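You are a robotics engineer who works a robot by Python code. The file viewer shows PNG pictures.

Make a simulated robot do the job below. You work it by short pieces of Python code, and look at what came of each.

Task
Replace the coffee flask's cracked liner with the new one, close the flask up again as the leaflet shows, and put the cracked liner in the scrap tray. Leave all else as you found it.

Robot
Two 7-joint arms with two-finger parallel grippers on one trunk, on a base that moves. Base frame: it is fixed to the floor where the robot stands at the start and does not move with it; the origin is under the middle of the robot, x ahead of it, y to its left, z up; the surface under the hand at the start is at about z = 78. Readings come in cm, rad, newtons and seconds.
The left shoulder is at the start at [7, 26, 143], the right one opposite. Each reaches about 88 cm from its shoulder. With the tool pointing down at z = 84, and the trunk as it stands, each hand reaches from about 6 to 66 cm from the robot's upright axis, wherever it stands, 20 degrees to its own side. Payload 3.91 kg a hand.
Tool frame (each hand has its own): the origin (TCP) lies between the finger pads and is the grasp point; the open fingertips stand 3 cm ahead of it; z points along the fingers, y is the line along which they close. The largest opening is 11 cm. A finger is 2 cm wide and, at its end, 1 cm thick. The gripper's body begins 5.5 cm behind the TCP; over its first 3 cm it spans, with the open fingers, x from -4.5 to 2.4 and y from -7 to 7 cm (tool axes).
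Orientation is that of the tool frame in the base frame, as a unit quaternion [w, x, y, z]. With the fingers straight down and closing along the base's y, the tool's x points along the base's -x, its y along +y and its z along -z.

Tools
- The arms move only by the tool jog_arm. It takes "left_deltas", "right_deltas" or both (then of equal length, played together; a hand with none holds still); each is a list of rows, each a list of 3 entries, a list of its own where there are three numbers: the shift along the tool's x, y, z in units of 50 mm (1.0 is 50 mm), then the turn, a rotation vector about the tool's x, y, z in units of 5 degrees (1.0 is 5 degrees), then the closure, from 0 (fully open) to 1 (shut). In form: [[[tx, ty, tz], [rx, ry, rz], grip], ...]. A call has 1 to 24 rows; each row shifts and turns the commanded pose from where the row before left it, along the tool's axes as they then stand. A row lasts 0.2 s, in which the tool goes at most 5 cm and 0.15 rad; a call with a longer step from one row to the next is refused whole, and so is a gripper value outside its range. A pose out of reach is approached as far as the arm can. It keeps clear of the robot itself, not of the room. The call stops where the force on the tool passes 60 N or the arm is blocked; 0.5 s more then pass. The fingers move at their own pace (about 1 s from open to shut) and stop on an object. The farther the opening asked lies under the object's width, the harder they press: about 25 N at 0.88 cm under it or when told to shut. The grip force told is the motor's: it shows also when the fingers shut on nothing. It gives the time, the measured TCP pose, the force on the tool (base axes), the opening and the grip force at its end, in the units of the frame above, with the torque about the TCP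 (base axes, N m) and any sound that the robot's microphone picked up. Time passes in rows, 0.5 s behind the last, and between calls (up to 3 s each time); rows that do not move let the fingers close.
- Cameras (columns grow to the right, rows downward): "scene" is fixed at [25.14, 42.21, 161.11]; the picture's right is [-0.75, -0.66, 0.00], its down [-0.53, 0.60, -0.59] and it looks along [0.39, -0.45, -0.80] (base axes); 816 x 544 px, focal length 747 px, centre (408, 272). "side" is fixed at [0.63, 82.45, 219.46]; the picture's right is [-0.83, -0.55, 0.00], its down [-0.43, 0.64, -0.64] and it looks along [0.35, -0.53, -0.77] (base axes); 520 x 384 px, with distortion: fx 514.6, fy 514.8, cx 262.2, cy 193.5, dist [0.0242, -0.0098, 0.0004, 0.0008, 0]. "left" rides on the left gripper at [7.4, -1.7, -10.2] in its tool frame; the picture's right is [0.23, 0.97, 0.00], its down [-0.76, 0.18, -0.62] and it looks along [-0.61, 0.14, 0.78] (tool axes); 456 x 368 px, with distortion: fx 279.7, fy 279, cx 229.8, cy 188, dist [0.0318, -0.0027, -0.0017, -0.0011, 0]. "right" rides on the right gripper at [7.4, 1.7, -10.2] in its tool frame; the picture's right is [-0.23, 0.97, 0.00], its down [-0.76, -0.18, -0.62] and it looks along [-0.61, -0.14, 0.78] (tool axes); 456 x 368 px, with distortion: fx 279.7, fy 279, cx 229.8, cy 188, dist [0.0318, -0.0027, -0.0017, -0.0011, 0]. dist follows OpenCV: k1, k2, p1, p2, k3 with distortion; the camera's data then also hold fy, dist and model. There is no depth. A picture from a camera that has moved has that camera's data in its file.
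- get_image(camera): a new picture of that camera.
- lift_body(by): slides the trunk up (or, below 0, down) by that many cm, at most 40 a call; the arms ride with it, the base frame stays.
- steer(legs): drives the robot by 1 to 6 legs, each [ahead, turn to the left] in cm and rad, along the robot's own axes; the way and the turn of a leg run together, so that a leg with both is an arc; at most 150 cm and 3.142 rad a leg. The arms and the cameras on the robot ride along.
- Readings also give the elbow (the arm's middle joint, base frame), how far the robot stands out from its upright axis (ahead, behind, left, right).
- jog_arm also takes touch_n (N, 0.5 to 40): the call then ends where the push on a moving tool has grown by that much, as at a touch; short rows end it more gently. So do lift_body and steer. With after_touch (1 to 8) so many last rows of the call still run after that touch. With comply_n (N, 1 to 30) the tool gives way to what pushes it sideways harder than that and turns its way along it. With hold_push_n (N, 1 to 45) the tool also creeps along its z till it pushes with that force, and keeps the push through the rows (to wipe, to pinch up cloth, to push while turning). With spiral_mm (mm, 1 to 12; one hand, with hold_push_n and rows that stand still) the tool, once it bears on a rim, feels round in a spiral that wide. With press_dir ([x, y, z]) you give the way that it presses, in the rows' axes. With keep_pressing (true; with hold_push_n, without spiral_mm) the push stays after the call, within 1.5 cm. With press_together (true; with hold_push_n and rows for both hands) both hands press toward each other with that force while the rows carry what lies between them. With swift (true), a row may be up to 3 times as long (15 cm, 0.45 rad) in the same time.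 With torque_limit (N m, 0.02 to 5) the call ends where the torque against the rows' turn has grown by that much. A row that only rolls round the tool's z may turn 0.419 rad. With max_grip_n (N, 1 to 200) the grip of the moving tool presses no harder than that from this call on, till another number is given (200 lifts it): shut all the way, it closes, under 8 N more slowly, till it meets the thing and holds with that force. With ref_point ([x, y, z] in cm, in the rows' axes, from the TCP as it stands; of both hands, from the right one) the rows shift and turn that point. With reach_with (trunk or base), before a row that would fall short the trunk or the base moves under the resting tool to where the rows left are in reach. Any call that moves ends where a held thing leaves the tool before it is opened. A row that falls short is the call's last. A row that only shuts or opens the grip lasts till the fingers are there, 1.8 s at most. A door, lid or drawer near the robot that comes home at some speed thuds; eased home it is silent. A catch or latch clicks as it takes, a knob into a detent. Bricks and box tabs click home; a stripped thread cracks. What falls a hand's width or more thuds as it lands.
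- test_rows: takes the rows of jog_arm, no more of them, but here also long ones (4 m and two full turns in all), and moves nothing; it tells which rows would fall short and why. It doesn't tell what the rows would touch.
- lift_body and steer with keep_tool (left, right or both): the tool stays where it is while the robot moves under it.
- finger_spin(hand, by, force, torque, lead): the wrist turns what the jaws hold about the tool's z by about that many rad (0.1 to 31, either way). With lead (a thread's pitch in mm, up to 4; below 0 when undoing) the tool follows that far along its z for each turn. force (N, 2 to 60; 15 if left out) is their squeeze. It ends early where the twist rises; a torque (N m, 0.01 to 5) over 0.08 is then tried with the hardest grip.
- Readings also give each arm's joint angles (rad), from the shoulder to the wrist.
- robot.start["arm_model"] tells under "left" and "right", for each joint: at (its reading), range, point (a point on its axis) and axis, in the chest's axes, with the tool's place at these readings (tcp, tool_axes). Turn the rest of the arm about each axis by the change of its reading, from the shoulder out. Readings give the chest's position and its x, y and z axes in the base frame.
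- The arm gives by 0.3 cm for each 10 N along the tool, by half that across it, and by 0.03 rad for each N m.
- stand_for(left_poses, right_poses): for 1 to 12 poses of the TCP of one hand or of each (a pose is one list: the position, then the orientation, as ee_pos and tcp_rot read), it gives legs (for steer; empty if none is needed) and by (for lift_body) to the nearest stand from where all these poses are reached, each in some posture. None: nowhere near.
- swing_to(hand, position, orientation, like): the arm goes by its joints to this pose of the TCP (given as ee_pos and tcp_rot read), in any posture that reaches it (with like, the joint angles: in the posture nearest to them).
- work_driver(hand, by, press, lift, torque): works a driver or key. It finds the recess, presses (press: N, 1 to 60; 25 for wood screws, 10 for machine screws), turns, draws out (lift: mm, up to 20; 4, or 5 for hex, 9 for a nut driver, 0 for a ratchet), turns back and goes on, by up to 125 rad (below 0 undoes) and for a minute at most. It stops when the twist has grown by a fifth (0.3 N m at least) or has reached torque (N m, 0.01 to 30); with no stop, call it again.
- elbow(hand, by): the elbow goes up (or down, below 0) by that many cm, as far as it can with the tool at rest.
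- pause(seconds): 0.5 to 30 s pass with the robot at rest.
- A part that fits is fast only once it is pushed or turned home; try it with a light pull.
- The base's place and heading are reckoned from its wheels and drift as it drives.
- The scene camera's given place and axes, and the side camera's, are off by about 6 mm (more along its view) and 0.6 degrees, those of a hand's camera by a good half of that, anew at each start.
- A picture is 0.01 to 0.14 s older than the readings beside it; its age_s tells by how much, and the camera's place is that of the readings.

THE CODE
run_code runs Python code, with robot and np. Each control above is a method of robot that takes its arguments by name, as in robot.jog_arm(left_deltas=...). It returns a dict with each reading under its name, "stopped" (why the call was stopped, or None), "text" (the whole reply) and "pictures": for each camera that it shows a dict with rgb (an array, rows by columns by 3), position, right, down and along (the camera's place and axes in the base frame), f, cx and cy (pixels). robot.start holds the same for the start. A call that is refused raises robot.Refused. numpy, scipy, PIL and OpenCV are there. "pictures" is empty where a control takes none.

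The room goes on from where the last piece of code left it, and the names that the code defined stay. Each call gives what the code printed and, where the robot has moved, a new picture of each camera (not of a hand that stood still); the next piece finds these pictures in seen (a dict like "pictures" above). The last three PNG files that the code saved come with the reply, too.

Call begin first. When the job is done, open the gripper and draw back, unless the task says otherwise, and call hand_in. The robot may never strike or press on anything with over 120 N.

Request:
begin()

```text
The code runs in /workdir/runs/start0.
time_s: 0.0
left_ee_pos: [52.31, 35.8, 103.34]
left_tcp_rot: [0.0, 0.0, 1.0, 0.0]
left_contact_force: [0.4, 0.4, -0.3]
left_torque: [0.02, 0.01, -0.01]
left_opening: 10.99
left_grasp_force: 0.1
left_joint angles: [1.25, 0.78, -1.482, 1.529, -1.421, -0.22, 2.293]
left_elbow: [34.35, 50.6, 134.05]
right_ee_pos: [44.35, -10.95, 97.5]
right_tcp_rot: [0.0, 0.0, 1.0, 0.0]
right_contact_force: [0.4, 0.0, 0.4]
right_torque: [-0.03, 0.0, 0.02]
right_opening: 11.01
right_grasp_force: 0.1
right_joint angles: [0.192, -0.073, -0.38, 1.785, 0.009, -1.991, 0.379]
right_elbow: [16.9, -22.12, 106.55]
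trunk travel left (down, up): [-94.0, 0.0]
robot x, y, heading: [0.22, -0.07, 0.001]
stands out: [59.4, 28.4, 57.7, 32.3]
chest position: [-0.01, 0.16, 142.95]
chest axes: [[1.0, 0.0, -0.0002], [0.0, 1.0, -0.0002], [0.0002, 0.0002, 1.0]]
at 0 s; pictures: scene, right, left, side
```

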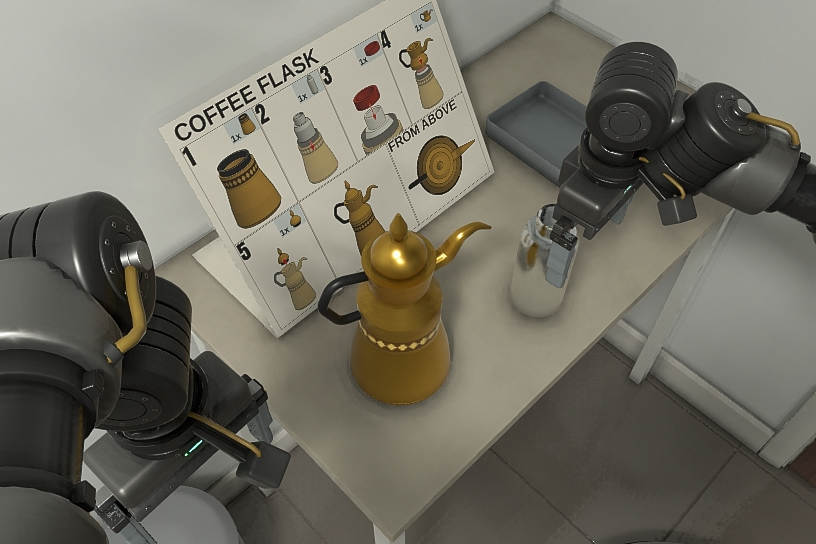

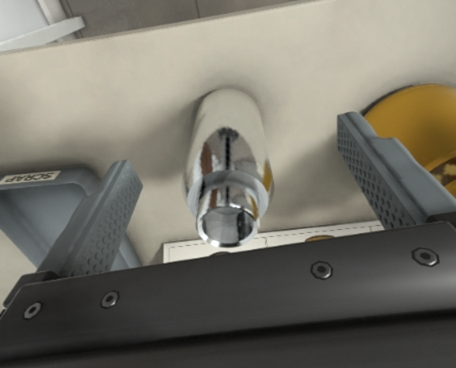

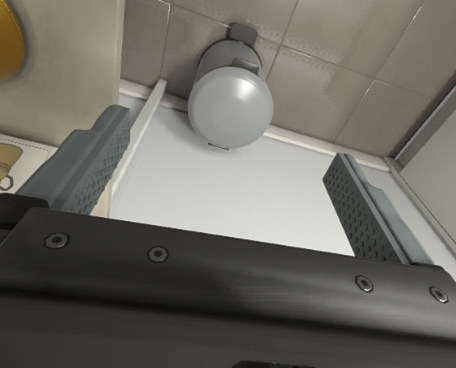

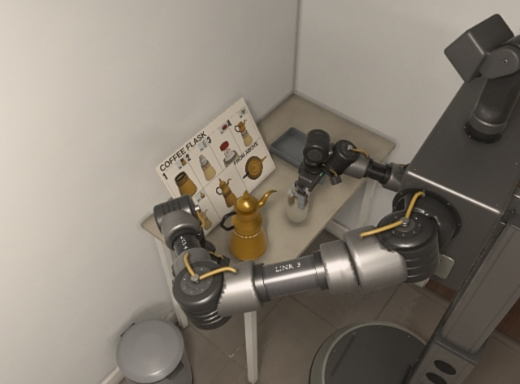

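```python
from PIL import Image
import cv2, json
print(robot.start.keys())
P=robot.start['pictures']
for k,v in P.items():
    print(k,{a:(b if a!='rgb' else b.shape) for a,b in v.items()})
def save(name,rgb,box=None,s=3):
    im=Image.fromarray(np.asarray(rgb).astype(np.uint8))
    if box: im=im.crop(box)
    im=im.resize((int(im.width*s),int(im.height*s)),Image.BICUBIC); im.save(name)
save('a.png',P['scene']['rgb'],(150,0,510,340),4)
save('b.png',P['scene']['rgb'],(300,170,620,420),4)
print(robot.start['arm_model'])
print(robot.start['text'])
```

```text
dict_keys(['stopped', 'text', 'time_s', 'left_ee_pos', 'left_tcp_rot', 'left_contact_force', 'left_torque', 'left_opening', 'left_grasp_force', 'left_joint angles', 'left_elbow', 'right_ee_pos', 'right_tcp_rot', 'right_contact_force', 'right_torque', 'right_opening', 'right_grasp_force', 'right_joint angles', 'right_elbow', 'trunk travel left (down, up)', 'robot x, y, heading', 'stands out', 'chest position', 'chest axes', 'pictures', 'arm_model'])
scene {'position': array([ 25.14,  42.21, 161.11]), 'right': array([-0.7517, -0.6595,  0.    ]), 'down': array([-0.5307,  0.6049, -0.5936]), 'along': array([ 0.3915, -0.4463, -0.8047]), 'f': 747.3, 'cx': 408.0, 'cy': 272.0, 'age_s': 0.062, 'rgb': (544, 816, 3)}
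right {'position': array([ 37.11,  -8.92, 107.74]), 'right': array([2.278e-01, 9.737e-01, 1.000e-04]), 'down': array([ 0.7616, -0.1782,  0.6231]), 'along': array([ 0.6068, -0.1419, -0.7821]), 'f': 279.7, 'cx': 229.8, 'cy': 188.0, 'fy': 279.0, 'dist': array([ 0.0318, -0.0027, -0.0017, -0.0011,  0.    ]), 'model': 'radial', 'age_s': 0.026, 'rgb': (368, 456, 3)}
left {'position': array([ 45.02,  33.96, 113.66]), 'right': array([-2.270e-01,  9.739e-01, -2.000e-04]), 'down': array([0.7628, 0.1779, 0.6216]), 'along': array([ 0.6055,  0.141 , -0.7833]), 'f': 279.7, 'cx': 229.8, 'cy': 188.0, 'fy': 279.0, 'dist': array([ 0.0318, -0.0027, -0.0017, -0.0011,  0.    ]), 'model': 'radial', 'age_s': 0.039, 'rgb': (368, 456, 3)}
side {'position': array([  0.63,  82.45, 219.46]), 'right': array([-0.8325, -0.5541,  0.    ]), 'down': array([-0.4258,  0.6398, -0.6398]), 'along': array([ 0.3545, -0.5326, -0.7686]), 'f': 514.6, 'cx': 262.2, 'cy': 193.5, 'fy': 514.8, 'dist': array([ 0.0242, -0.0098,  0.0004,  0.0008,  0.    ]), 'model': 'radial', 'age_s': 0.118, 'rgb': (384, 520, 3)}
{'left': {'at': [1.25, 0.77964, -1.48248, 1.52926, -1.42035, -0.21974, 2.29371], 'range': [[-1.15192, 2.96706], [-0.40143, 2.56563], [-2.56563, 2.56563], [0.03491, 2.51327], [-1.46608, 1.46608], [-2.00713, 2.00713], [-3.00197, 3.00197]], 'point': [[6.98, 18.76, 0.01], [6.98, 25.99, 0.01], [14.64, 33.97, -2.53], [34.66, 50.4, -8.89], [53.37, 36.92, -12.96], [52.25, 35.66, -20.53], [52.25, 35.66, -26.03]], 'axis': [[0.0, -1.0, -0.0002], [0.3152, -0.0001, 0.949], [-0.6749, -0.703, 0.224], [-0.2551, -0.0626, -0.9649], [-0.6455, -0.7319, 0.2181], [-0.75, 0.6615, 0.0001], [0.0002, 0.0, 1.0]], 'slides': [False, False, False, False, False, False, False], 'tcp': [52.25, 35.65, -39.53], 'tool_axes': [[-1.0, 0.0, 0.0002], [0.0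, 1.0, 0.0], [-0.0002, 0.0, -1.0]]}, 'right': {'at': [0.19268, -0.07418, -0.38083, 1.78582, 0.00925, -1.99212, 0.37926], 'range': [[-1.15192, 2.96706], [-0.40143, 2.56563], [-2.56563, 2.56563], [0.03491, 2.51327], [-1.46608, 1.46608], [-2.00713, 2.00713], [-3.00197, 3.00197]], 'point': [[6.98, -18.8, 0.01], [6.98, -26.04, 0.0], [9.15, -25.19, -11.11], [17.02, -22.08, -36.4], [37.79, -13.57, -29.73], [44.36, -10.96, -26.56], [44.36, -10.95, -32.06]], 'axis': [[0.0, -1.0, -0.0002], [-0.9815, 0.0, -0.1917], [0.1912, 0.0742, -0.9787], [0.378, -0.9258, 0.0036], [0.3801, 0.1516, -0.9124], [0.3702, -0.9289, -0.0001], [0.0002, 0.0002, -1.0]], 'slides': [False, False, False, False, False, False, False], 'tcp': [44.37, -10.95, -45.56], 'tool_axes': [[-1.0, 0.0001, -0.0002], [0.0001, 1.0, 0.0002], [0.0002, 0.0002, -1.0]]}}
time_s: 0.0
left_ee_pos: [52.31, 35.8, 103.34]
left_tcp_rot: [0.0, 0.0, 1.0, 0.0]
left_contact_force: [0.4, 0.4, -0.3]
left_torque: [0.02, 0.01, -0.01]
left_opening: 10.99
left_grasp_force: 0.1
left_joint angles: [1.25, 0.78, -1.482, 1.529, -1.421, -0.22, 2.293]
left_elbow: [34.35, 50.6, 134.05]
right_ee_pos: [44.35, -10.95, 97.5]
right_tcp_rot: [0.0, 0.0, 1.0, 0.0]
right_contact_force: [0.4, 0.0, 0.4]
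right_torque: [-0.03, 0.0, 0.02]
right_opening: 11.01
right_grasp_force: 0.1
right_joint angles: [0.192, -0.073, -0.38, 1.785, 0.009, -1.991, 0.379]
right_elbow: [16.9, -22.12, 106.55]
trunk travel left (down, up): [-94.0, 0.0]
robot x, y, heading: [0.22, -0.07, 0.001]
stands out: [59.4, 28.4, 57.7, 32.3]
chest position: [-0.01, 0.16, 142.95]
chest axes: [[1.0, 0.0, -0.0002], [0.0, 1.0, -0.0002], [0.0002, 0.0002, 1.0]]
at 0 s; pictures: a.png, b.png
```

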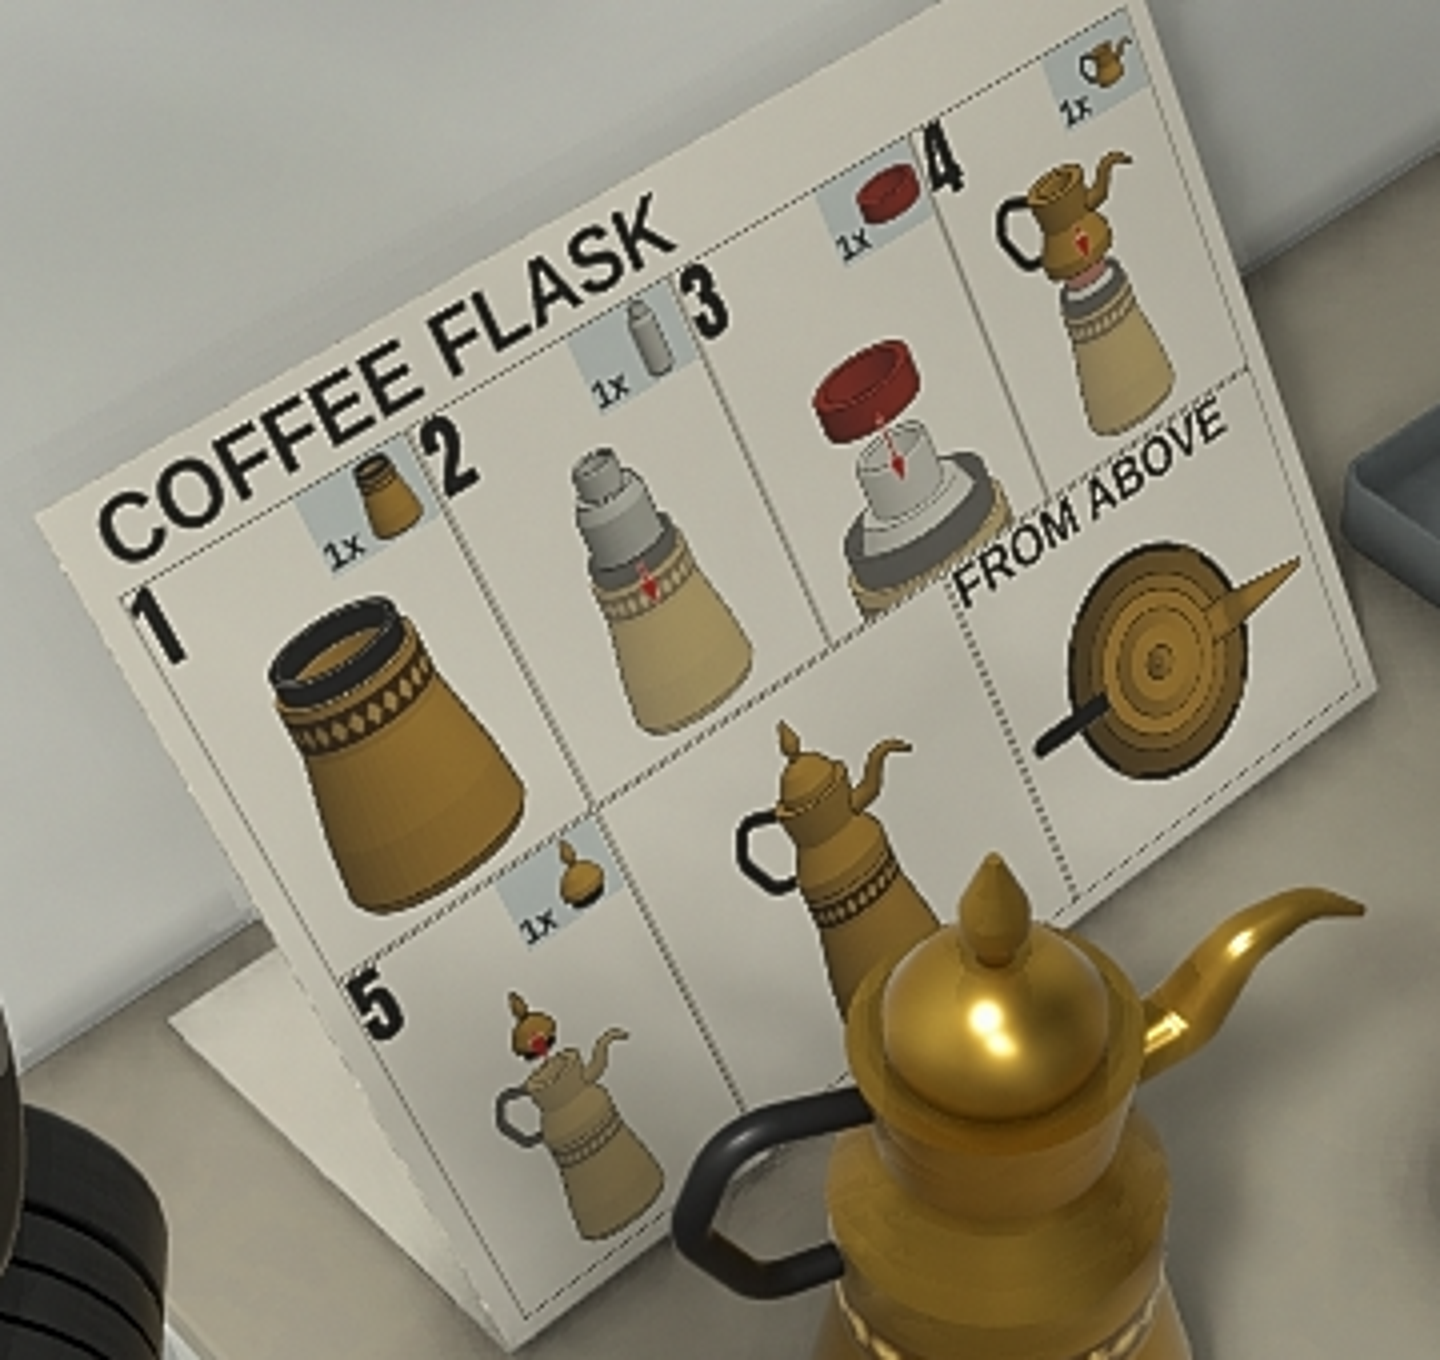

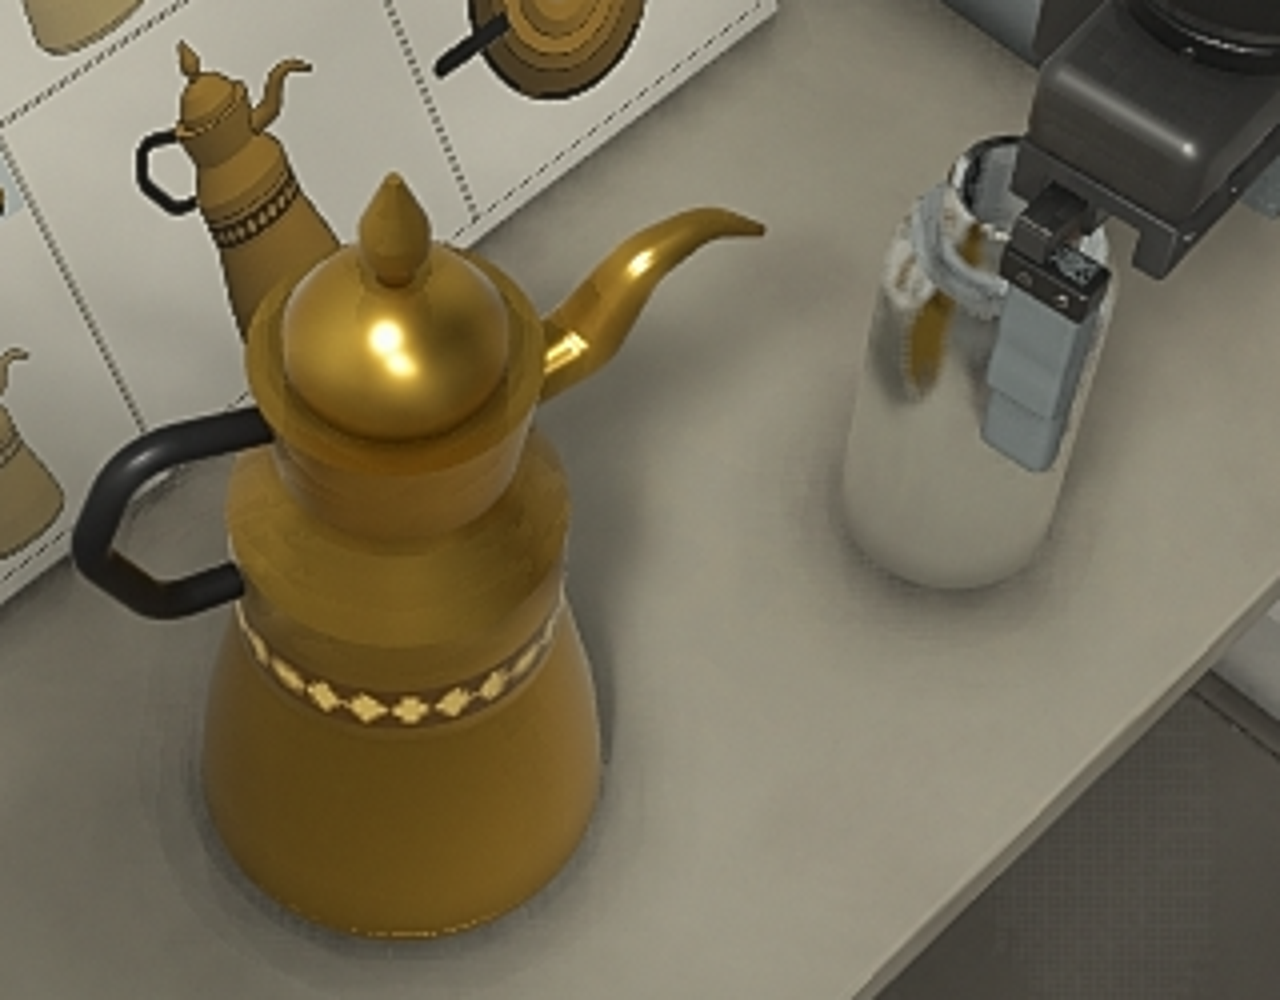

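```python
from scipy.spatial.transform import Rotation as Rot
def ray(c,u,v):
    fx=c['f'];fy=c.get('fy',fx)
    if 'dist' in c:
        K=np.array([[fx,0,c['cx']],[0,fy,c['cy']],[0,0,1]])
        x,y=cv2.undistortPoints(np.array([[[u,v]]],float),K,np.array(c['dist'],float))[0,0]
    else: x,y=(u-c['cx'])/fx,(v-c['cy'])/fy
    d=x*np.array(c['right'])+y*np.array(c['down'])+np.array(c['along'])
    return np.array(c['position'],float),d/np.linalg.norm(d)
def onz(c,u,v,z):
    o,d=ray(c,u,v); return o+d*(z-o[2])/d[2]
def proj(c,p):
    p=np.atleast_2d(np.array(p,float))-np.array(c['position'])
    x=p@c['right'];y=p@c['down'];z=p@c['along']
    x=x/z;y=y/z
    if 'dist' in c:
        k1,k2,p1,p2,k3=c['dist'];r2=x*x+y*y;f=1+k1*r2+k2*r2*r2+k3*r2**3
        x,y=x*f+2*p1*x*y+p2*(r2+2*x*x),y*f+p1*(r2+2*y*y)+2*p2*x*y
    return np.c_[c['f']*x+c['cx'],c.get('fy',c['f'])*y+c['cy']]
def tri(*obs):
    A=np.zeros((3,3));b=np.zeros(3);rs=[]
    for c,u,v in obs:
        o,d=ray(c,u,v);M=np.eye(3)-np.outer(d,d);A+=M;b+=M@o;rs.append((o,M))
    p=np.linalg.solve(A,b)
    return p,[float(np.linalg.norm(M@(p-o))) for o,M in rs]
np.set_printoptions(precision=2,suppress=True)
S=P['scene']
for n,(u,v) in dict(tblFL=(392,539),tblBL=(160,265),tblBR=(553,12),tblF2=(700,240),leafL=(278,338),leafR=(494,173),leafback=(192,255),flaskfront=(400,405),flaskL=(351,362),flaskR=(450,360),linerfront=(535,317),linerL=(511,292),trayA=(485,130),trayB=(542,92)).items():
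    print(n,onz(S,u,v,78))
print(tri((S,398,213),(P['side'],247,190)))
save('a.png',P['side']['rgb'],(130,80,400,290),5)
save('b.png',P['right']['rgb'],None,3)
# rectified leaflet
src=np.float32([[159,128],[428,-16],[494,173],[278,338]])
H=cv2.getPerspectiveTransform(src,np.float32([[0,0],[1500,0],[1500,1100],[0,1100]]))
Image.fromarray(cv2.warpPerspective(S['rgb'],H,(1500,1100),flags=cv2.INTER_CUBIC)).save('c.png')
```

```text
tblFL [42.96 24.55 78.  ]
tblBL [92.32 17.97 78.  ]
tblBR [ 84.92 -66.82  78.  ]
tblF2 [ 37.99 -35.63  78.  ]
leafL [71.24 15.24 78.  ]
leafR [ 68.1  -26.74  78.  ]
leafback [90.36 13.91 78.  ]
flaskfront [52.99 11.94 78.  ]
flaskL [61.65 11.56 78.  ]
flaskR [52.39  3.05 78.  ]
linerfront [48.06 -9.41 78.  ]
linerL [ 52.86 -10.56  78.  ]
trayA [ 74.98 -33.37  78.  ]
trayB [ 73.44 -47.    78.  ]
(array([ 51.87,  12.76, 116.15]), [0.6021655404171027, 0.6021655404171035])
at 0 s; pictures: a.png, b.png, c.png
```

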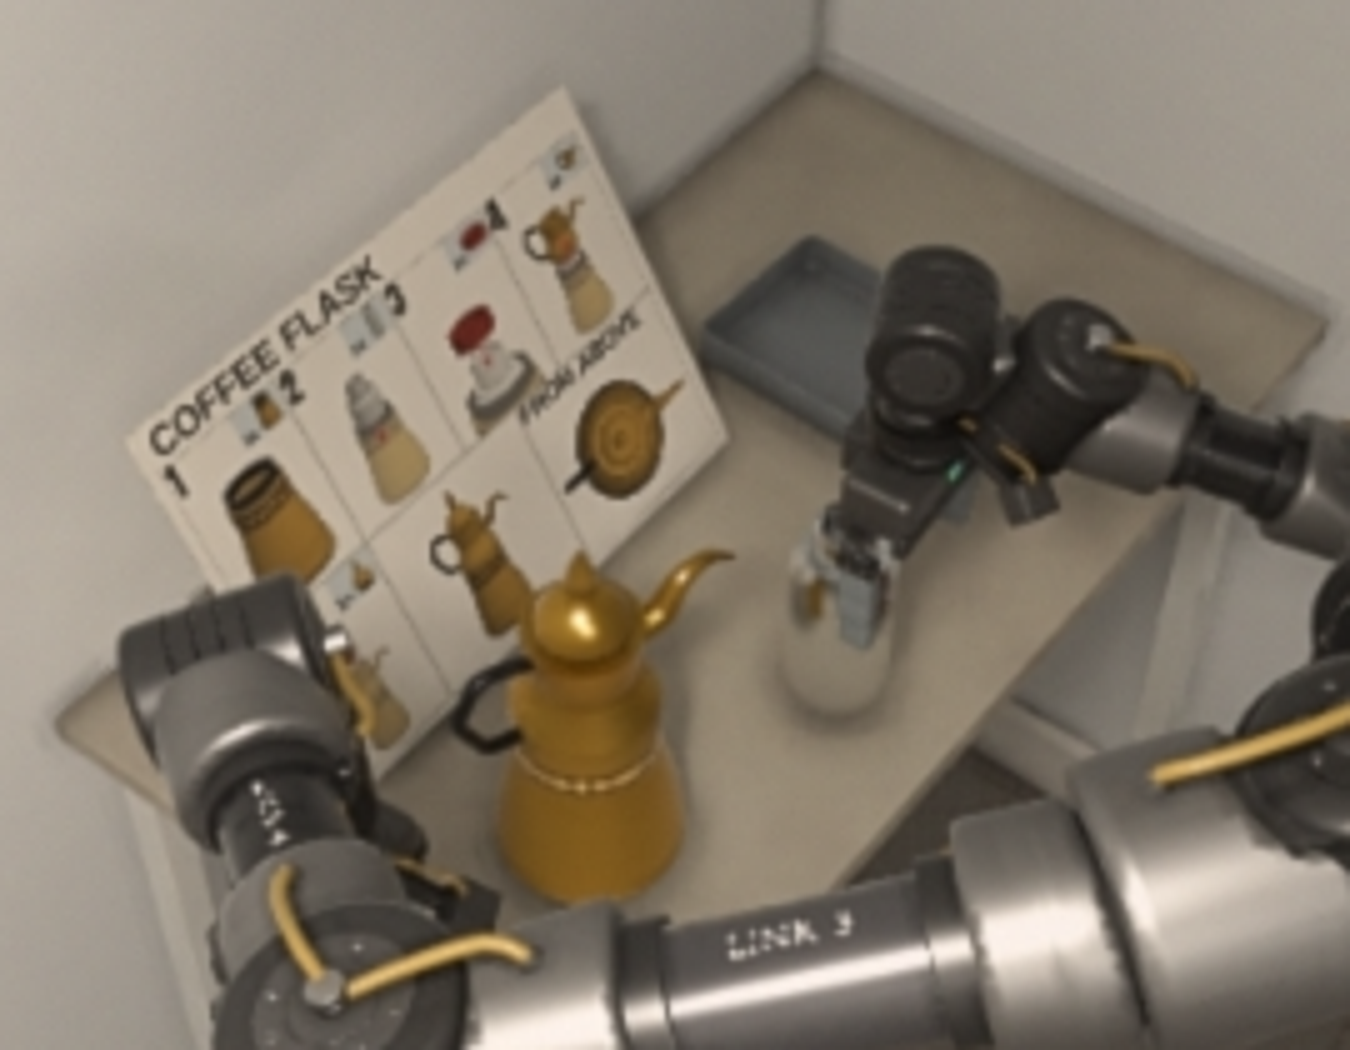

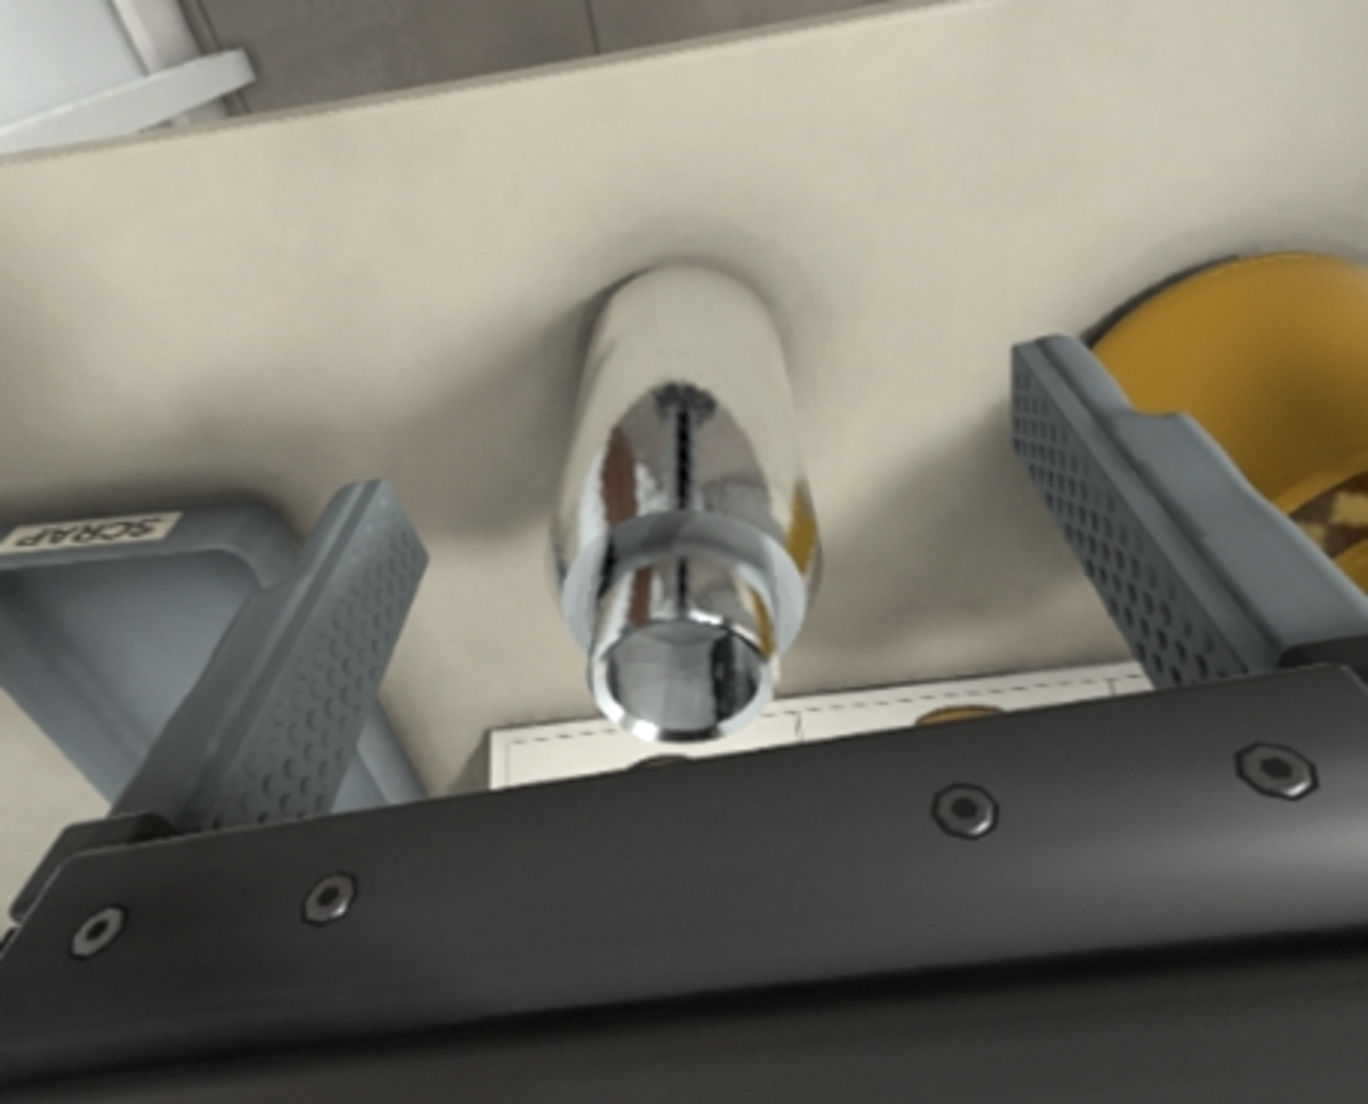

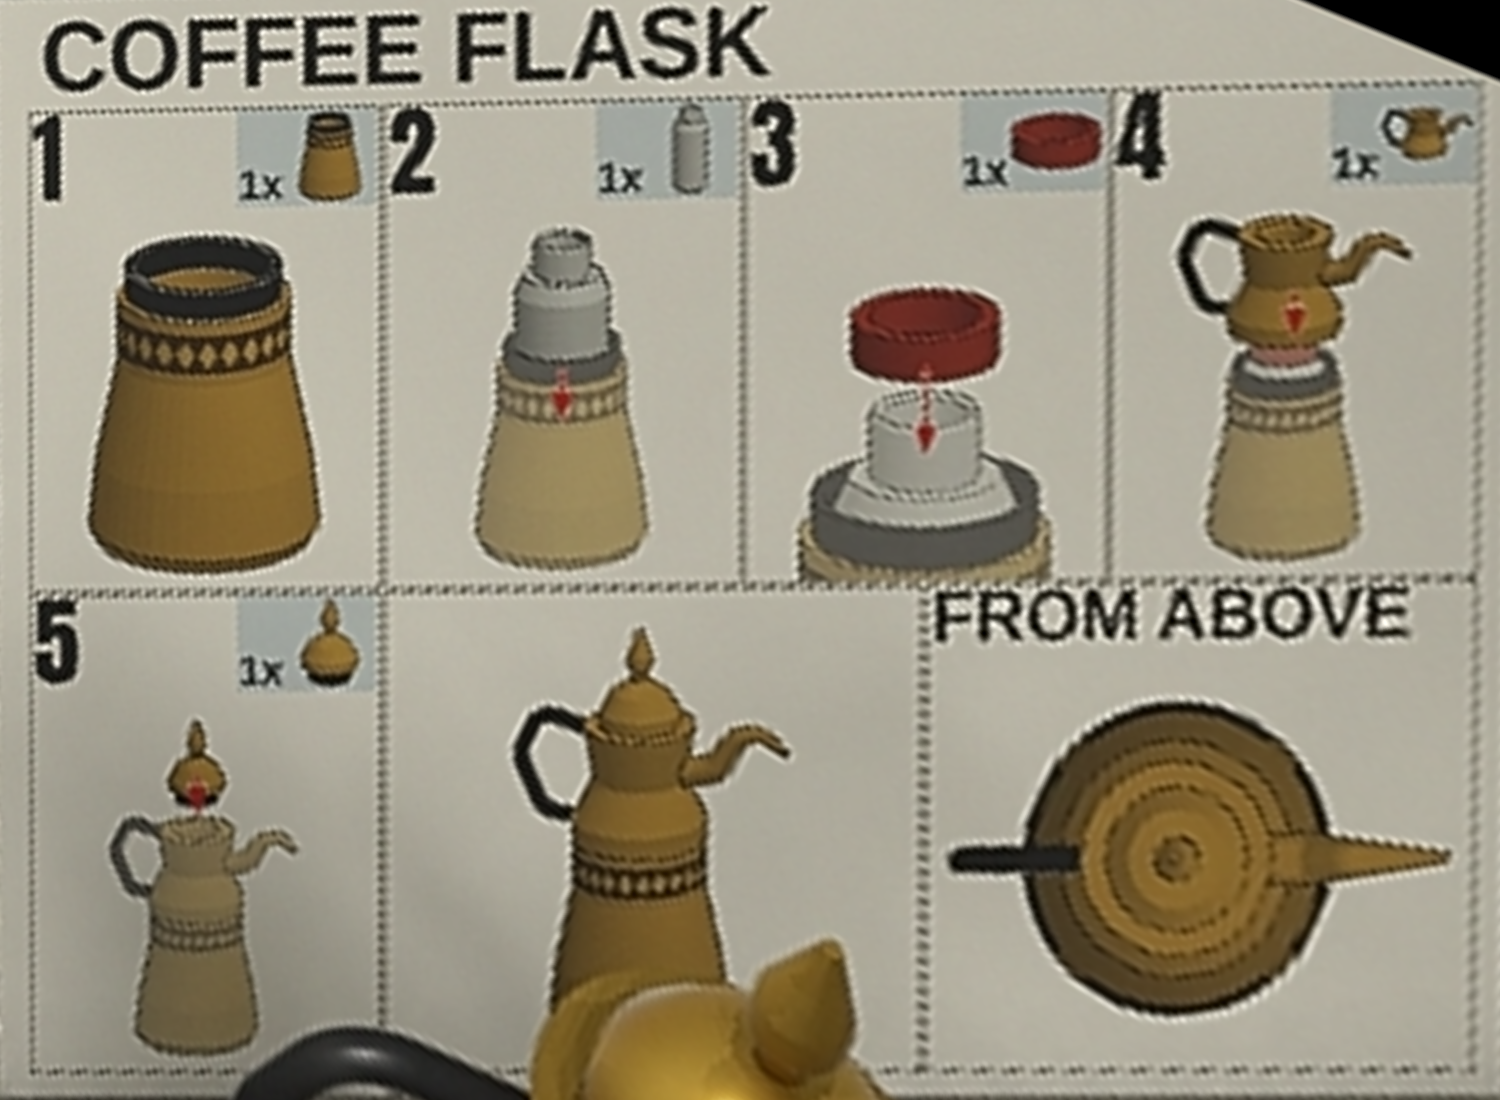

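```python
last=robot.start
def Rq(q): return Rot.from_quat([q[1],q[2],q[3],q[0]])
def qR(R):
    x,y,z,w=R.as_quat(); return [float(w),float(x),float(y),float(z)]
def pose(h): return np.array(last[h+'_ee_pos'],float),Rq(last[h+'_tcp_rot'])
grip={'left':0.0,'right':0.0}
def brief(r,hs=('left','right')):
    print('t',r.get('time_s'),'stopped:',r['stopped'])
    for h in hs:
        if h+'_ee_pos' in r:
            R=Rq(r[h+'_tcp_rot']).as_matrix()
            print(' ',h,'pos',r[h+'_ee_pos'],'z',R[:,2].round(3).tolist(),'y',R[:,1].round(3).tolist(),'F',r[h+'_contact_force'],'T',r[h+'_torque'],'open',r[h+'_opening'],'gf',r[h+'_grasp_force'])
    known=('time_s','left_','right_','trunk travel','robot x','stands out','chest ')
    for l in r['text'].split('\n'):
        if l.strip() and not l.startswith(known): print('   |',l)
def upd(r,show=True,hs=('left','right')):
    global last
    last={**last,**r}
    if show: brief(r,hs)
    return r
def mkrows(p0,R0,p1,R1,g,step=3.0,astep=0.12,n=None):
    p0=np.array(p0,float);p1=np.array(p1,float)
    rv=(R0.inv()*R1).as_rotvec()
    if n is None: n=max(1,int(np.ceil(np.linalg.norm(p1-p0)/step)),int(np.ceil(np.linalg.norm(rv)/astep)))
    rows=[];R=R0
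    for i in range(n):
        d=R.inv().apply((p1-p0)/n)
        rows.append([(d/5).tolist(),(np.degrees(rv/n)/5).tolist(),float(g)])
        R=R*Rot.from_rotvec(rv/n)
    return rows
def jog(h,rows,show=True,**kw):
    r=robot.jog_arm(**{h+'_deltas':rows},**kw); grip[h]=rows[-1][2]
    return upd(r,show,(h,))
def move(h,p=None,R=None,g=None,d=None,step=3.0,astep=0.12,show=True,**kw):
    p0,R0=pose(h)
    if d is not None: p=p0+np.array(d,float)
    if p is None: p=p0
    if R is None: R=R0
    if g is None: g=grip[h]
    rows=mkrows(p0,R0,p,R,g,step,astep)
    for i in range(0,len(rows),24):
        r=jog(h,rows[i:i+24],show=show and i+24>=len(rows),**kw)
        if r['stopped']:
            if i+24<len(rows) or not show: brief(r,(h,))
            break
    return r
def test(h,p,R):
    p0,R0=pose(h)
    rows=mkrows(p0,R0,p,R,grip[h],step=4,astep=0.14)
    if len(rows)>24: rows=mkrows(p0,R0,p,R,grip[h],n=24)
    r=robot.test_rows(**{h+'_deltas':rows}); print(r['text']); return r
def frame(z,y):
    z=np.array(z,float);z/=np.linalg.norm(z);y=np.array(y,float);y-=z*(y@z);y/=np.linalg.norm(y)
    return Rot.from_matrix(np.c_[np.cross(y,z),y,z])
DOWN=frame([0,0,-1],[0,1,0])
def Rz(deg): return Rot.from_euler('z',deg,degrees=True)
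def ori(yaw,pitch):
    # pitch 0: fingers straight down; pitch 90: fingers level, pointing along heading yaw
    return Rz(yaw)*Rot.from_euler('y',-pitch,degrees=True)*DOWN
print(ori(0,90).as_matrix())
def pic(c):
    r=robot.get_image(camera=c); return r['pictures'][c]
r=move('right',[40,-16,110],DOWN)
print(r['text'])
```

```text
[[-0.  0.  1.]
 [ 0.  1.  0.]
 [-1.  0. -0.]]
t 0.6 stopped: None
  right pos [44.42, -10.97, 97.48] z [0.0, 0.0, -1.0] y [0.0, 1.0, 0.0] F [0.2, -0.2, 0.3] T [0.01, 0.0, -0.02] open 11.01 gf 0.1
   | right hand out of reach, approached as far as the arm can: row 1 (row 1: joint 6 at its end (1 is at the shoulder); short by 2.6 cm and 0.0 rad)
   | right joints allow a turn about the tool's z of: [2.793, 0.0]
time_s: 0.6
left_ee_pos: [52.32, 35.81, 103.32]
left_tcp_rot: [0.0, 0.0, 1.0, 0.0]
left_contact_force: [0.1, 0.0, -0.3]
left_torque: [0.0, 0.01, 0.01]
left_opening: 10.99
left_grasp_force: 0.0
left_joint angles: [1.25, 0.78, -1.482, 1.527, -1.419, -0.22, 2.292]
left_elbow: [34.35, 50.6, 134.05]
right_ee_pos: [44.42, -10.97, 97.48]
right_tcp_rot: [0.0, 0.0, 1.0, 0.0]
right_contact_force: [0.2, -0.2, 0.3]
right_torque: [0.01, 0.0, -0.02]
right_opening: 11.01
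right_grasp_force: 0.1
right_joint angles: [0.192, -0.073, -0.38, 1.791, 0.009, -1.995, 0.379]
right_elbow: [16.9, -22.12, 106.55]
right hand out of reach, approached as far as the arm can: row 1 (row 1: joint 6 at its end (1 is at the shoulder); short by 2.6 cm and 0.0 rad)
right joints allow a turn about the tool's z of: [2.793, 0.0]
trunk travel left (down, up): [-94.0, 0.0]
robot x, y, heading: [0.22, -0.07, 0.001]
stands out: [59.4, 28.4, 57.7, 32.3]
chest position: [-0.01, 0.16, 142.95]
chest axes: [[1.0, 0.0, -0.0001], [0.0, 1.0, -0.0002], [0.0001, 0.0002, 1.0]]
at 1 s; pictures: scene, side
```

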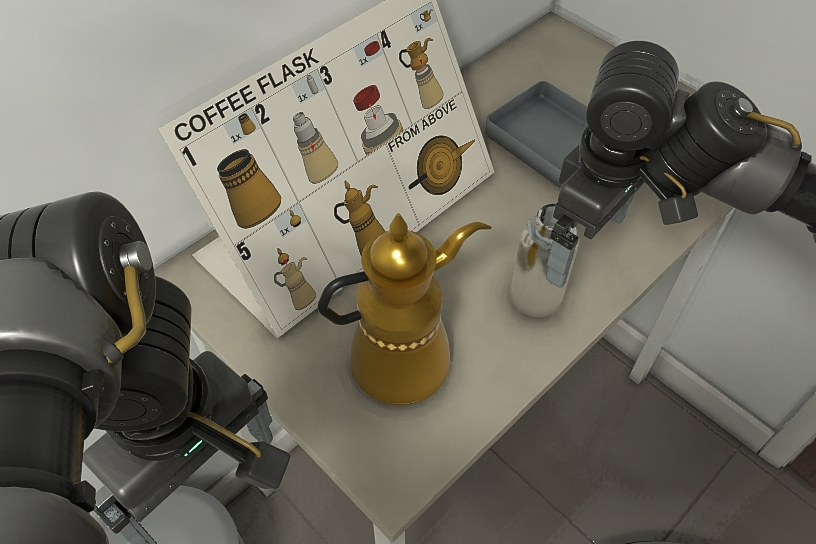

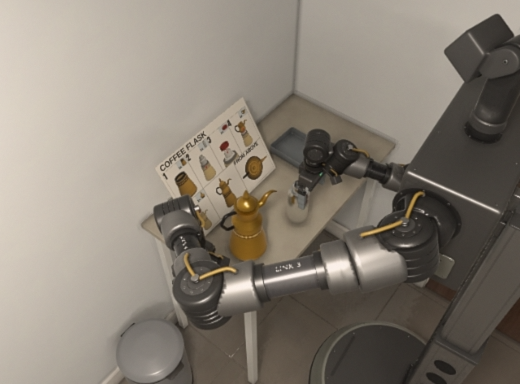

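```python
AM=robot.start['arm_model']
from scipy.optimize import least_squares
def chest():
    return np.array(last['chest position'],float),np.array(last['chest axes'],float).T
def fk(h,q,ch=None):
    m=AM[h];R=np.eye(3);t=np.zeros(3);pts=[]
    for i in range(7):
        a=np.array(m['axis'][i]);a=a/np.linalg.norm(a);p=np.array(m['point'][i])
        pts.append(R@p+t)
        Ri=Rot.from_rotvec(a*(q[i]-m['at'][i])).as_matrix()
        t=R@(p-Ri@p)+t;R=R@Ri
    c,C=ch or chest()
    tcp=R@np.array(m['tcp'])+t;TA=R@np.array(m['tool_axes']).T
    return c+C@tcp,Rot.from_matrix(C@TA),np.array([c+C@p for p in pts])
def ik(h,p,R,q0,ch=None,wm=0.3):
    rg=np.array(AM[h]['range']);mid=rg.mean(1);hw=(rg[:,1]-rg[:,0])/2
    def f(q):
        P_,R_,_=fk(h,q,ch)
        return np.r_[(P_-p)*3,(R_*R.inv()).as_rotvec()*100,wm*((q-mid)/hw)**3]
    s=least_squares(f,np.clip(q0,rg[:,0]+1e-3,rg[:,1]-1e-3),bounds=(rg[:,0],rg[:,1]),max_nfev=60)
    return s.x,np.linalg.norm(s.fun[:6]),np.min(np.minimum(s.x-rg[:,0],rg[:,1]-s.x))
def iks(h,p,R,n=8,ch=None):
    rg=np.array(AM[h]['range']);out=[];rs=np.random.RandomState(0)
    for k in range(n):
        q0=np.array(last[h+'_joint angles']) if k==0 else rs.uniform(rg[:,0],rg[:,1])*0.7+0.3*rg.mean(1)
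        q,e,m=ik(h,np.array(p,float),R,q0,ch)
        if e<0.3 and not any(np.abs(q-o[0]).max()<0.15 for o in out): out.append((q,m))
    for q,m in out: print(h,np.array(p),q,'margin %.2f'%m,'elbow',fk(h,q,ch)[2][3])
    if not out: print(h,p,'none')
    return out
print(fk('right',last['right_joint angles'])[0])
import time;t0=time.time()
for p,R in [([57,7,106],ori(0,0)),([57,7,106],ori(45,0)),([57,7,106],ori(90,0)),([57,7,112],ori(45,0)),([57,7,100],ori(45,90)),([57,7,100],ori(45,60)),([50,-12,92],ori(0,0)),([50,-12,110],ori(0,0))]:
    print('--',R.as_matrix()[:,2],R.as_matrix()[:,1]); iks('right',p,R,6)
print(time.time()-t0)
```

```text
[ 44.33 -10.89  97.5 ]
-- [ 0.  0. -1.] [0. 1. 0.]
right [ 57   7 106] [ 0.73 -0.4  -0.54  1.05  0.32 -1.87  0.34] margin 0.00 elbow [ 31.81  -9.77 119.18]
right [ 57   7 106] [ 1.47 -0.37 -1.94  0.65 -1.29  0.21  2.63] margin 0.03 elbow [ 40.94  -9.55 138.31]
-- [ 0.  0. -1.] [-0.71  0.71  0.  ]
right [ 57   7 106] [ 0.73 -0.4  -0.54  1.05  0.32 -1.87 -0.45] margin 0.00 elbow [ 31.81  -9.77 119.18]
right [ 57   7 106] [ 1.52 -0.37 -2.1   0.74 -1.18  0.33  1.97] margin 0.03 elbow [ 41.19  -9.74 139.7 ]
-- [ 0.  0. -1.] [-1.  0.  0.]
right [ 57   7 106] [ 0.73 -0.4  -0.53  1.05  0.3  -1.87 -1.21] margin 0.00 elbow [ 31.78  -9.79 119.14]
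right [ 57   7 106] [ 1.5  -0.37 -2.05  0.71 -1.21  0.3   1.15] margin 0.03 elbow [ 41.13  -9.71 139.27]
-- [ 0.  0. -1.] [-0.71  0.71  0.  ]
right [ 57   7 112] [ 1.66 -0.33 -2.06  0.88 -1.21  0.39  2.04] margin 0.07 elbow [ 41.85 -10.94 144.56]
-- [ 0.71  0.71 -0.  ] [-0.71  0.71  0.  ]
right [ 57   7 100] [ 0.41  0.14 -1.08  1.23  0.22  0.14  0.47] margin 0.54 elbow [ 23.52 -28.3  108.87]
-- [ 0.61  0.61 -0.5 ] [-0.71  0.71  0.  ]
right [ 57   7 100] [ 0.41  0.09 -0.81  1.47 -0.26 -0.61  0.44] margin 0.50 elbow [ 24.21 -27.19 109.15]
right [ 57   7 100] [ 0.5   0.16 -0.98  1.48 -0.19 -0.58  0.59] margin 0.56 elbow [ 26.7  -29.37 110.7 ]
right [ 57   7 100] [ 0.64  0.22 -1.21  1.48 -0.1  -0.57  0.79] margin 0.63 elbow [ 30.15 -31.46 113.41]
-- [ 0.  0. -1.] [0. 1. 0.]
right [ 50 -12  92] [ 0.32 -0.06 -0.46  1.45  0.45 -1.78  0.01] margin 0.23 elbow [ 21.46 -22.41 108.03]
right [ 50 -12  92] [ 1.16  0.24 -1.76  1.31 -1.19 -0.31  2.62] margin 0.27 elbow [ 41.14 -31.78 127.48]
-- [ 0.  0. -1.] [0. 1. 0.]
right [ 50 -12 110] [ 1.59  0.29 -1.84  1.73 -1.31 -0.02  3.  ] margin 0.00 elbow [ 44.11 -33.8  142.86]
5.217198848724365
at 1 s; pictures: none, as the robot has not moved
```

```python
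def path_check(h,wps,n=6,q=None,verbose=True):
    q=np.array(last[h+'_joint angles']) if q is None else q
    p0,R0,_=fk(h,q)
    for p1,R1 in wps:
        p1=np.array(p1,float);rv=(R0.inv()*R1).as_rotvec();mm=9;ee=0
        for i in range(1,n+1):
            q,e,m=ik(h,p0+(p1-p0)*i/n,R0*Rot.from_rotvec(rv*i/n),q,wm=0.1);mm=min(mm,m);ee=max(ee,e)
        print(h,p1,q,'minmargin %.2f err %.2f'%(mm,ee),'elbow',fk(h,q)[2][3])
        p0,R0=p1,R1
    return q
r=move('right',[38,-11,99],ori(0,25))
r=move('right',[38,-6,104],ori(35,42))
```

```text
t 1.8 stopped: None
  right pos [37.77, -11.1, 99.03] z [0.427, -0.001, -0.904] y [0.004, 1.0, 0.001] F [1.5, -0.1, 1.3] T [0.03, 0.04, -0.01] open 11.01 gf 0.1
   | right joints allow a turn about the tool's z of: [2.094, -4.189]
t 4.8 stopped: None
  right pos [37.86, -6.06, 104.17] z [0.543, 0.382, -0.747] y [-0.577, 0.817, -0.001] F [-0.4, -0.2, 0.7] T [-0.01, 0.02, 0.03] open 11.01 gf 0.1
   | right joints allow a turn about the tool's z of: [4.189, -0.873]
at 5 s; pictures: scene, right, side
```

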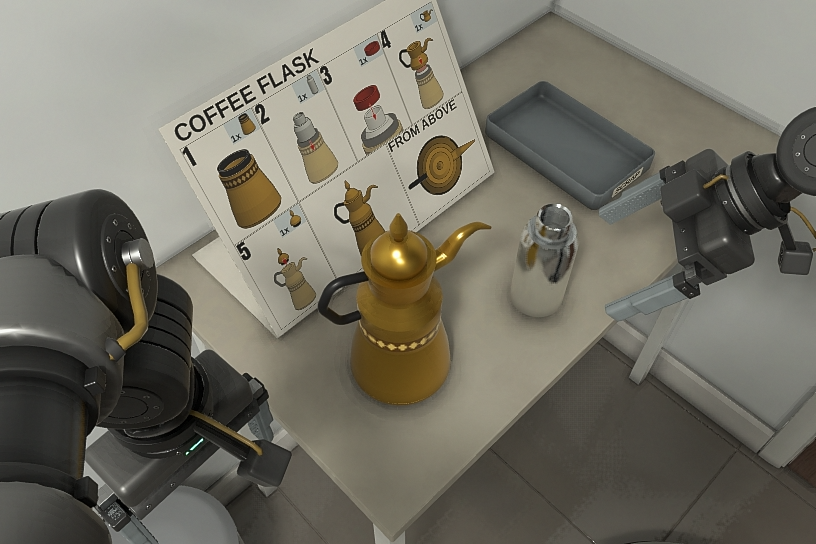

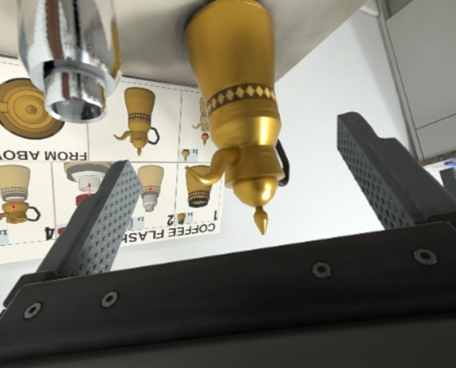

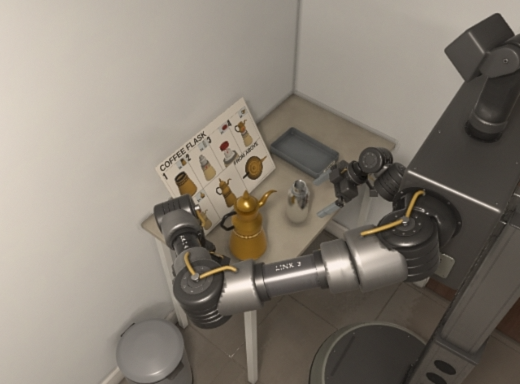

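```python
V={}
V['r1']=seen['right']; V['s1']=seen['scene']
r=move('right',[43,4,101],ori(10,42))
c=V['r2']=pic('right')
def rsave(name,c,box=None,s=3):
    im=Image.fromarray(np.asarray(c['rgb']).astype(np.uint8))
    if box: im=im.crop(box)
    im.resize((int(im.width*s),int(im.height*s)),Image.BICUBIC).save(name)
rsave('a.png',V['r1'],(0,0,330,260),4)
rsave('b.png',c,(100,0,400,280),4)
rsave('c.png',V['s1'],(470,60,690,340),4)
```

```text
t 6.9 stopped: None
  right pos [43.06, 3.96, 100.79] z [0.659, 0.117, -0.743] y [-0.174, 0.985, 0.002] F [0.0, 0.3, 0.5] T [-0.01, 0.03, 0.02] open 11.01 gf 0.2
   | right joints allow a turn about the tool's z of: [2.443, -5.411]
at 7 s; pictures: scene, right, side, a.png, b.png, c.png
```

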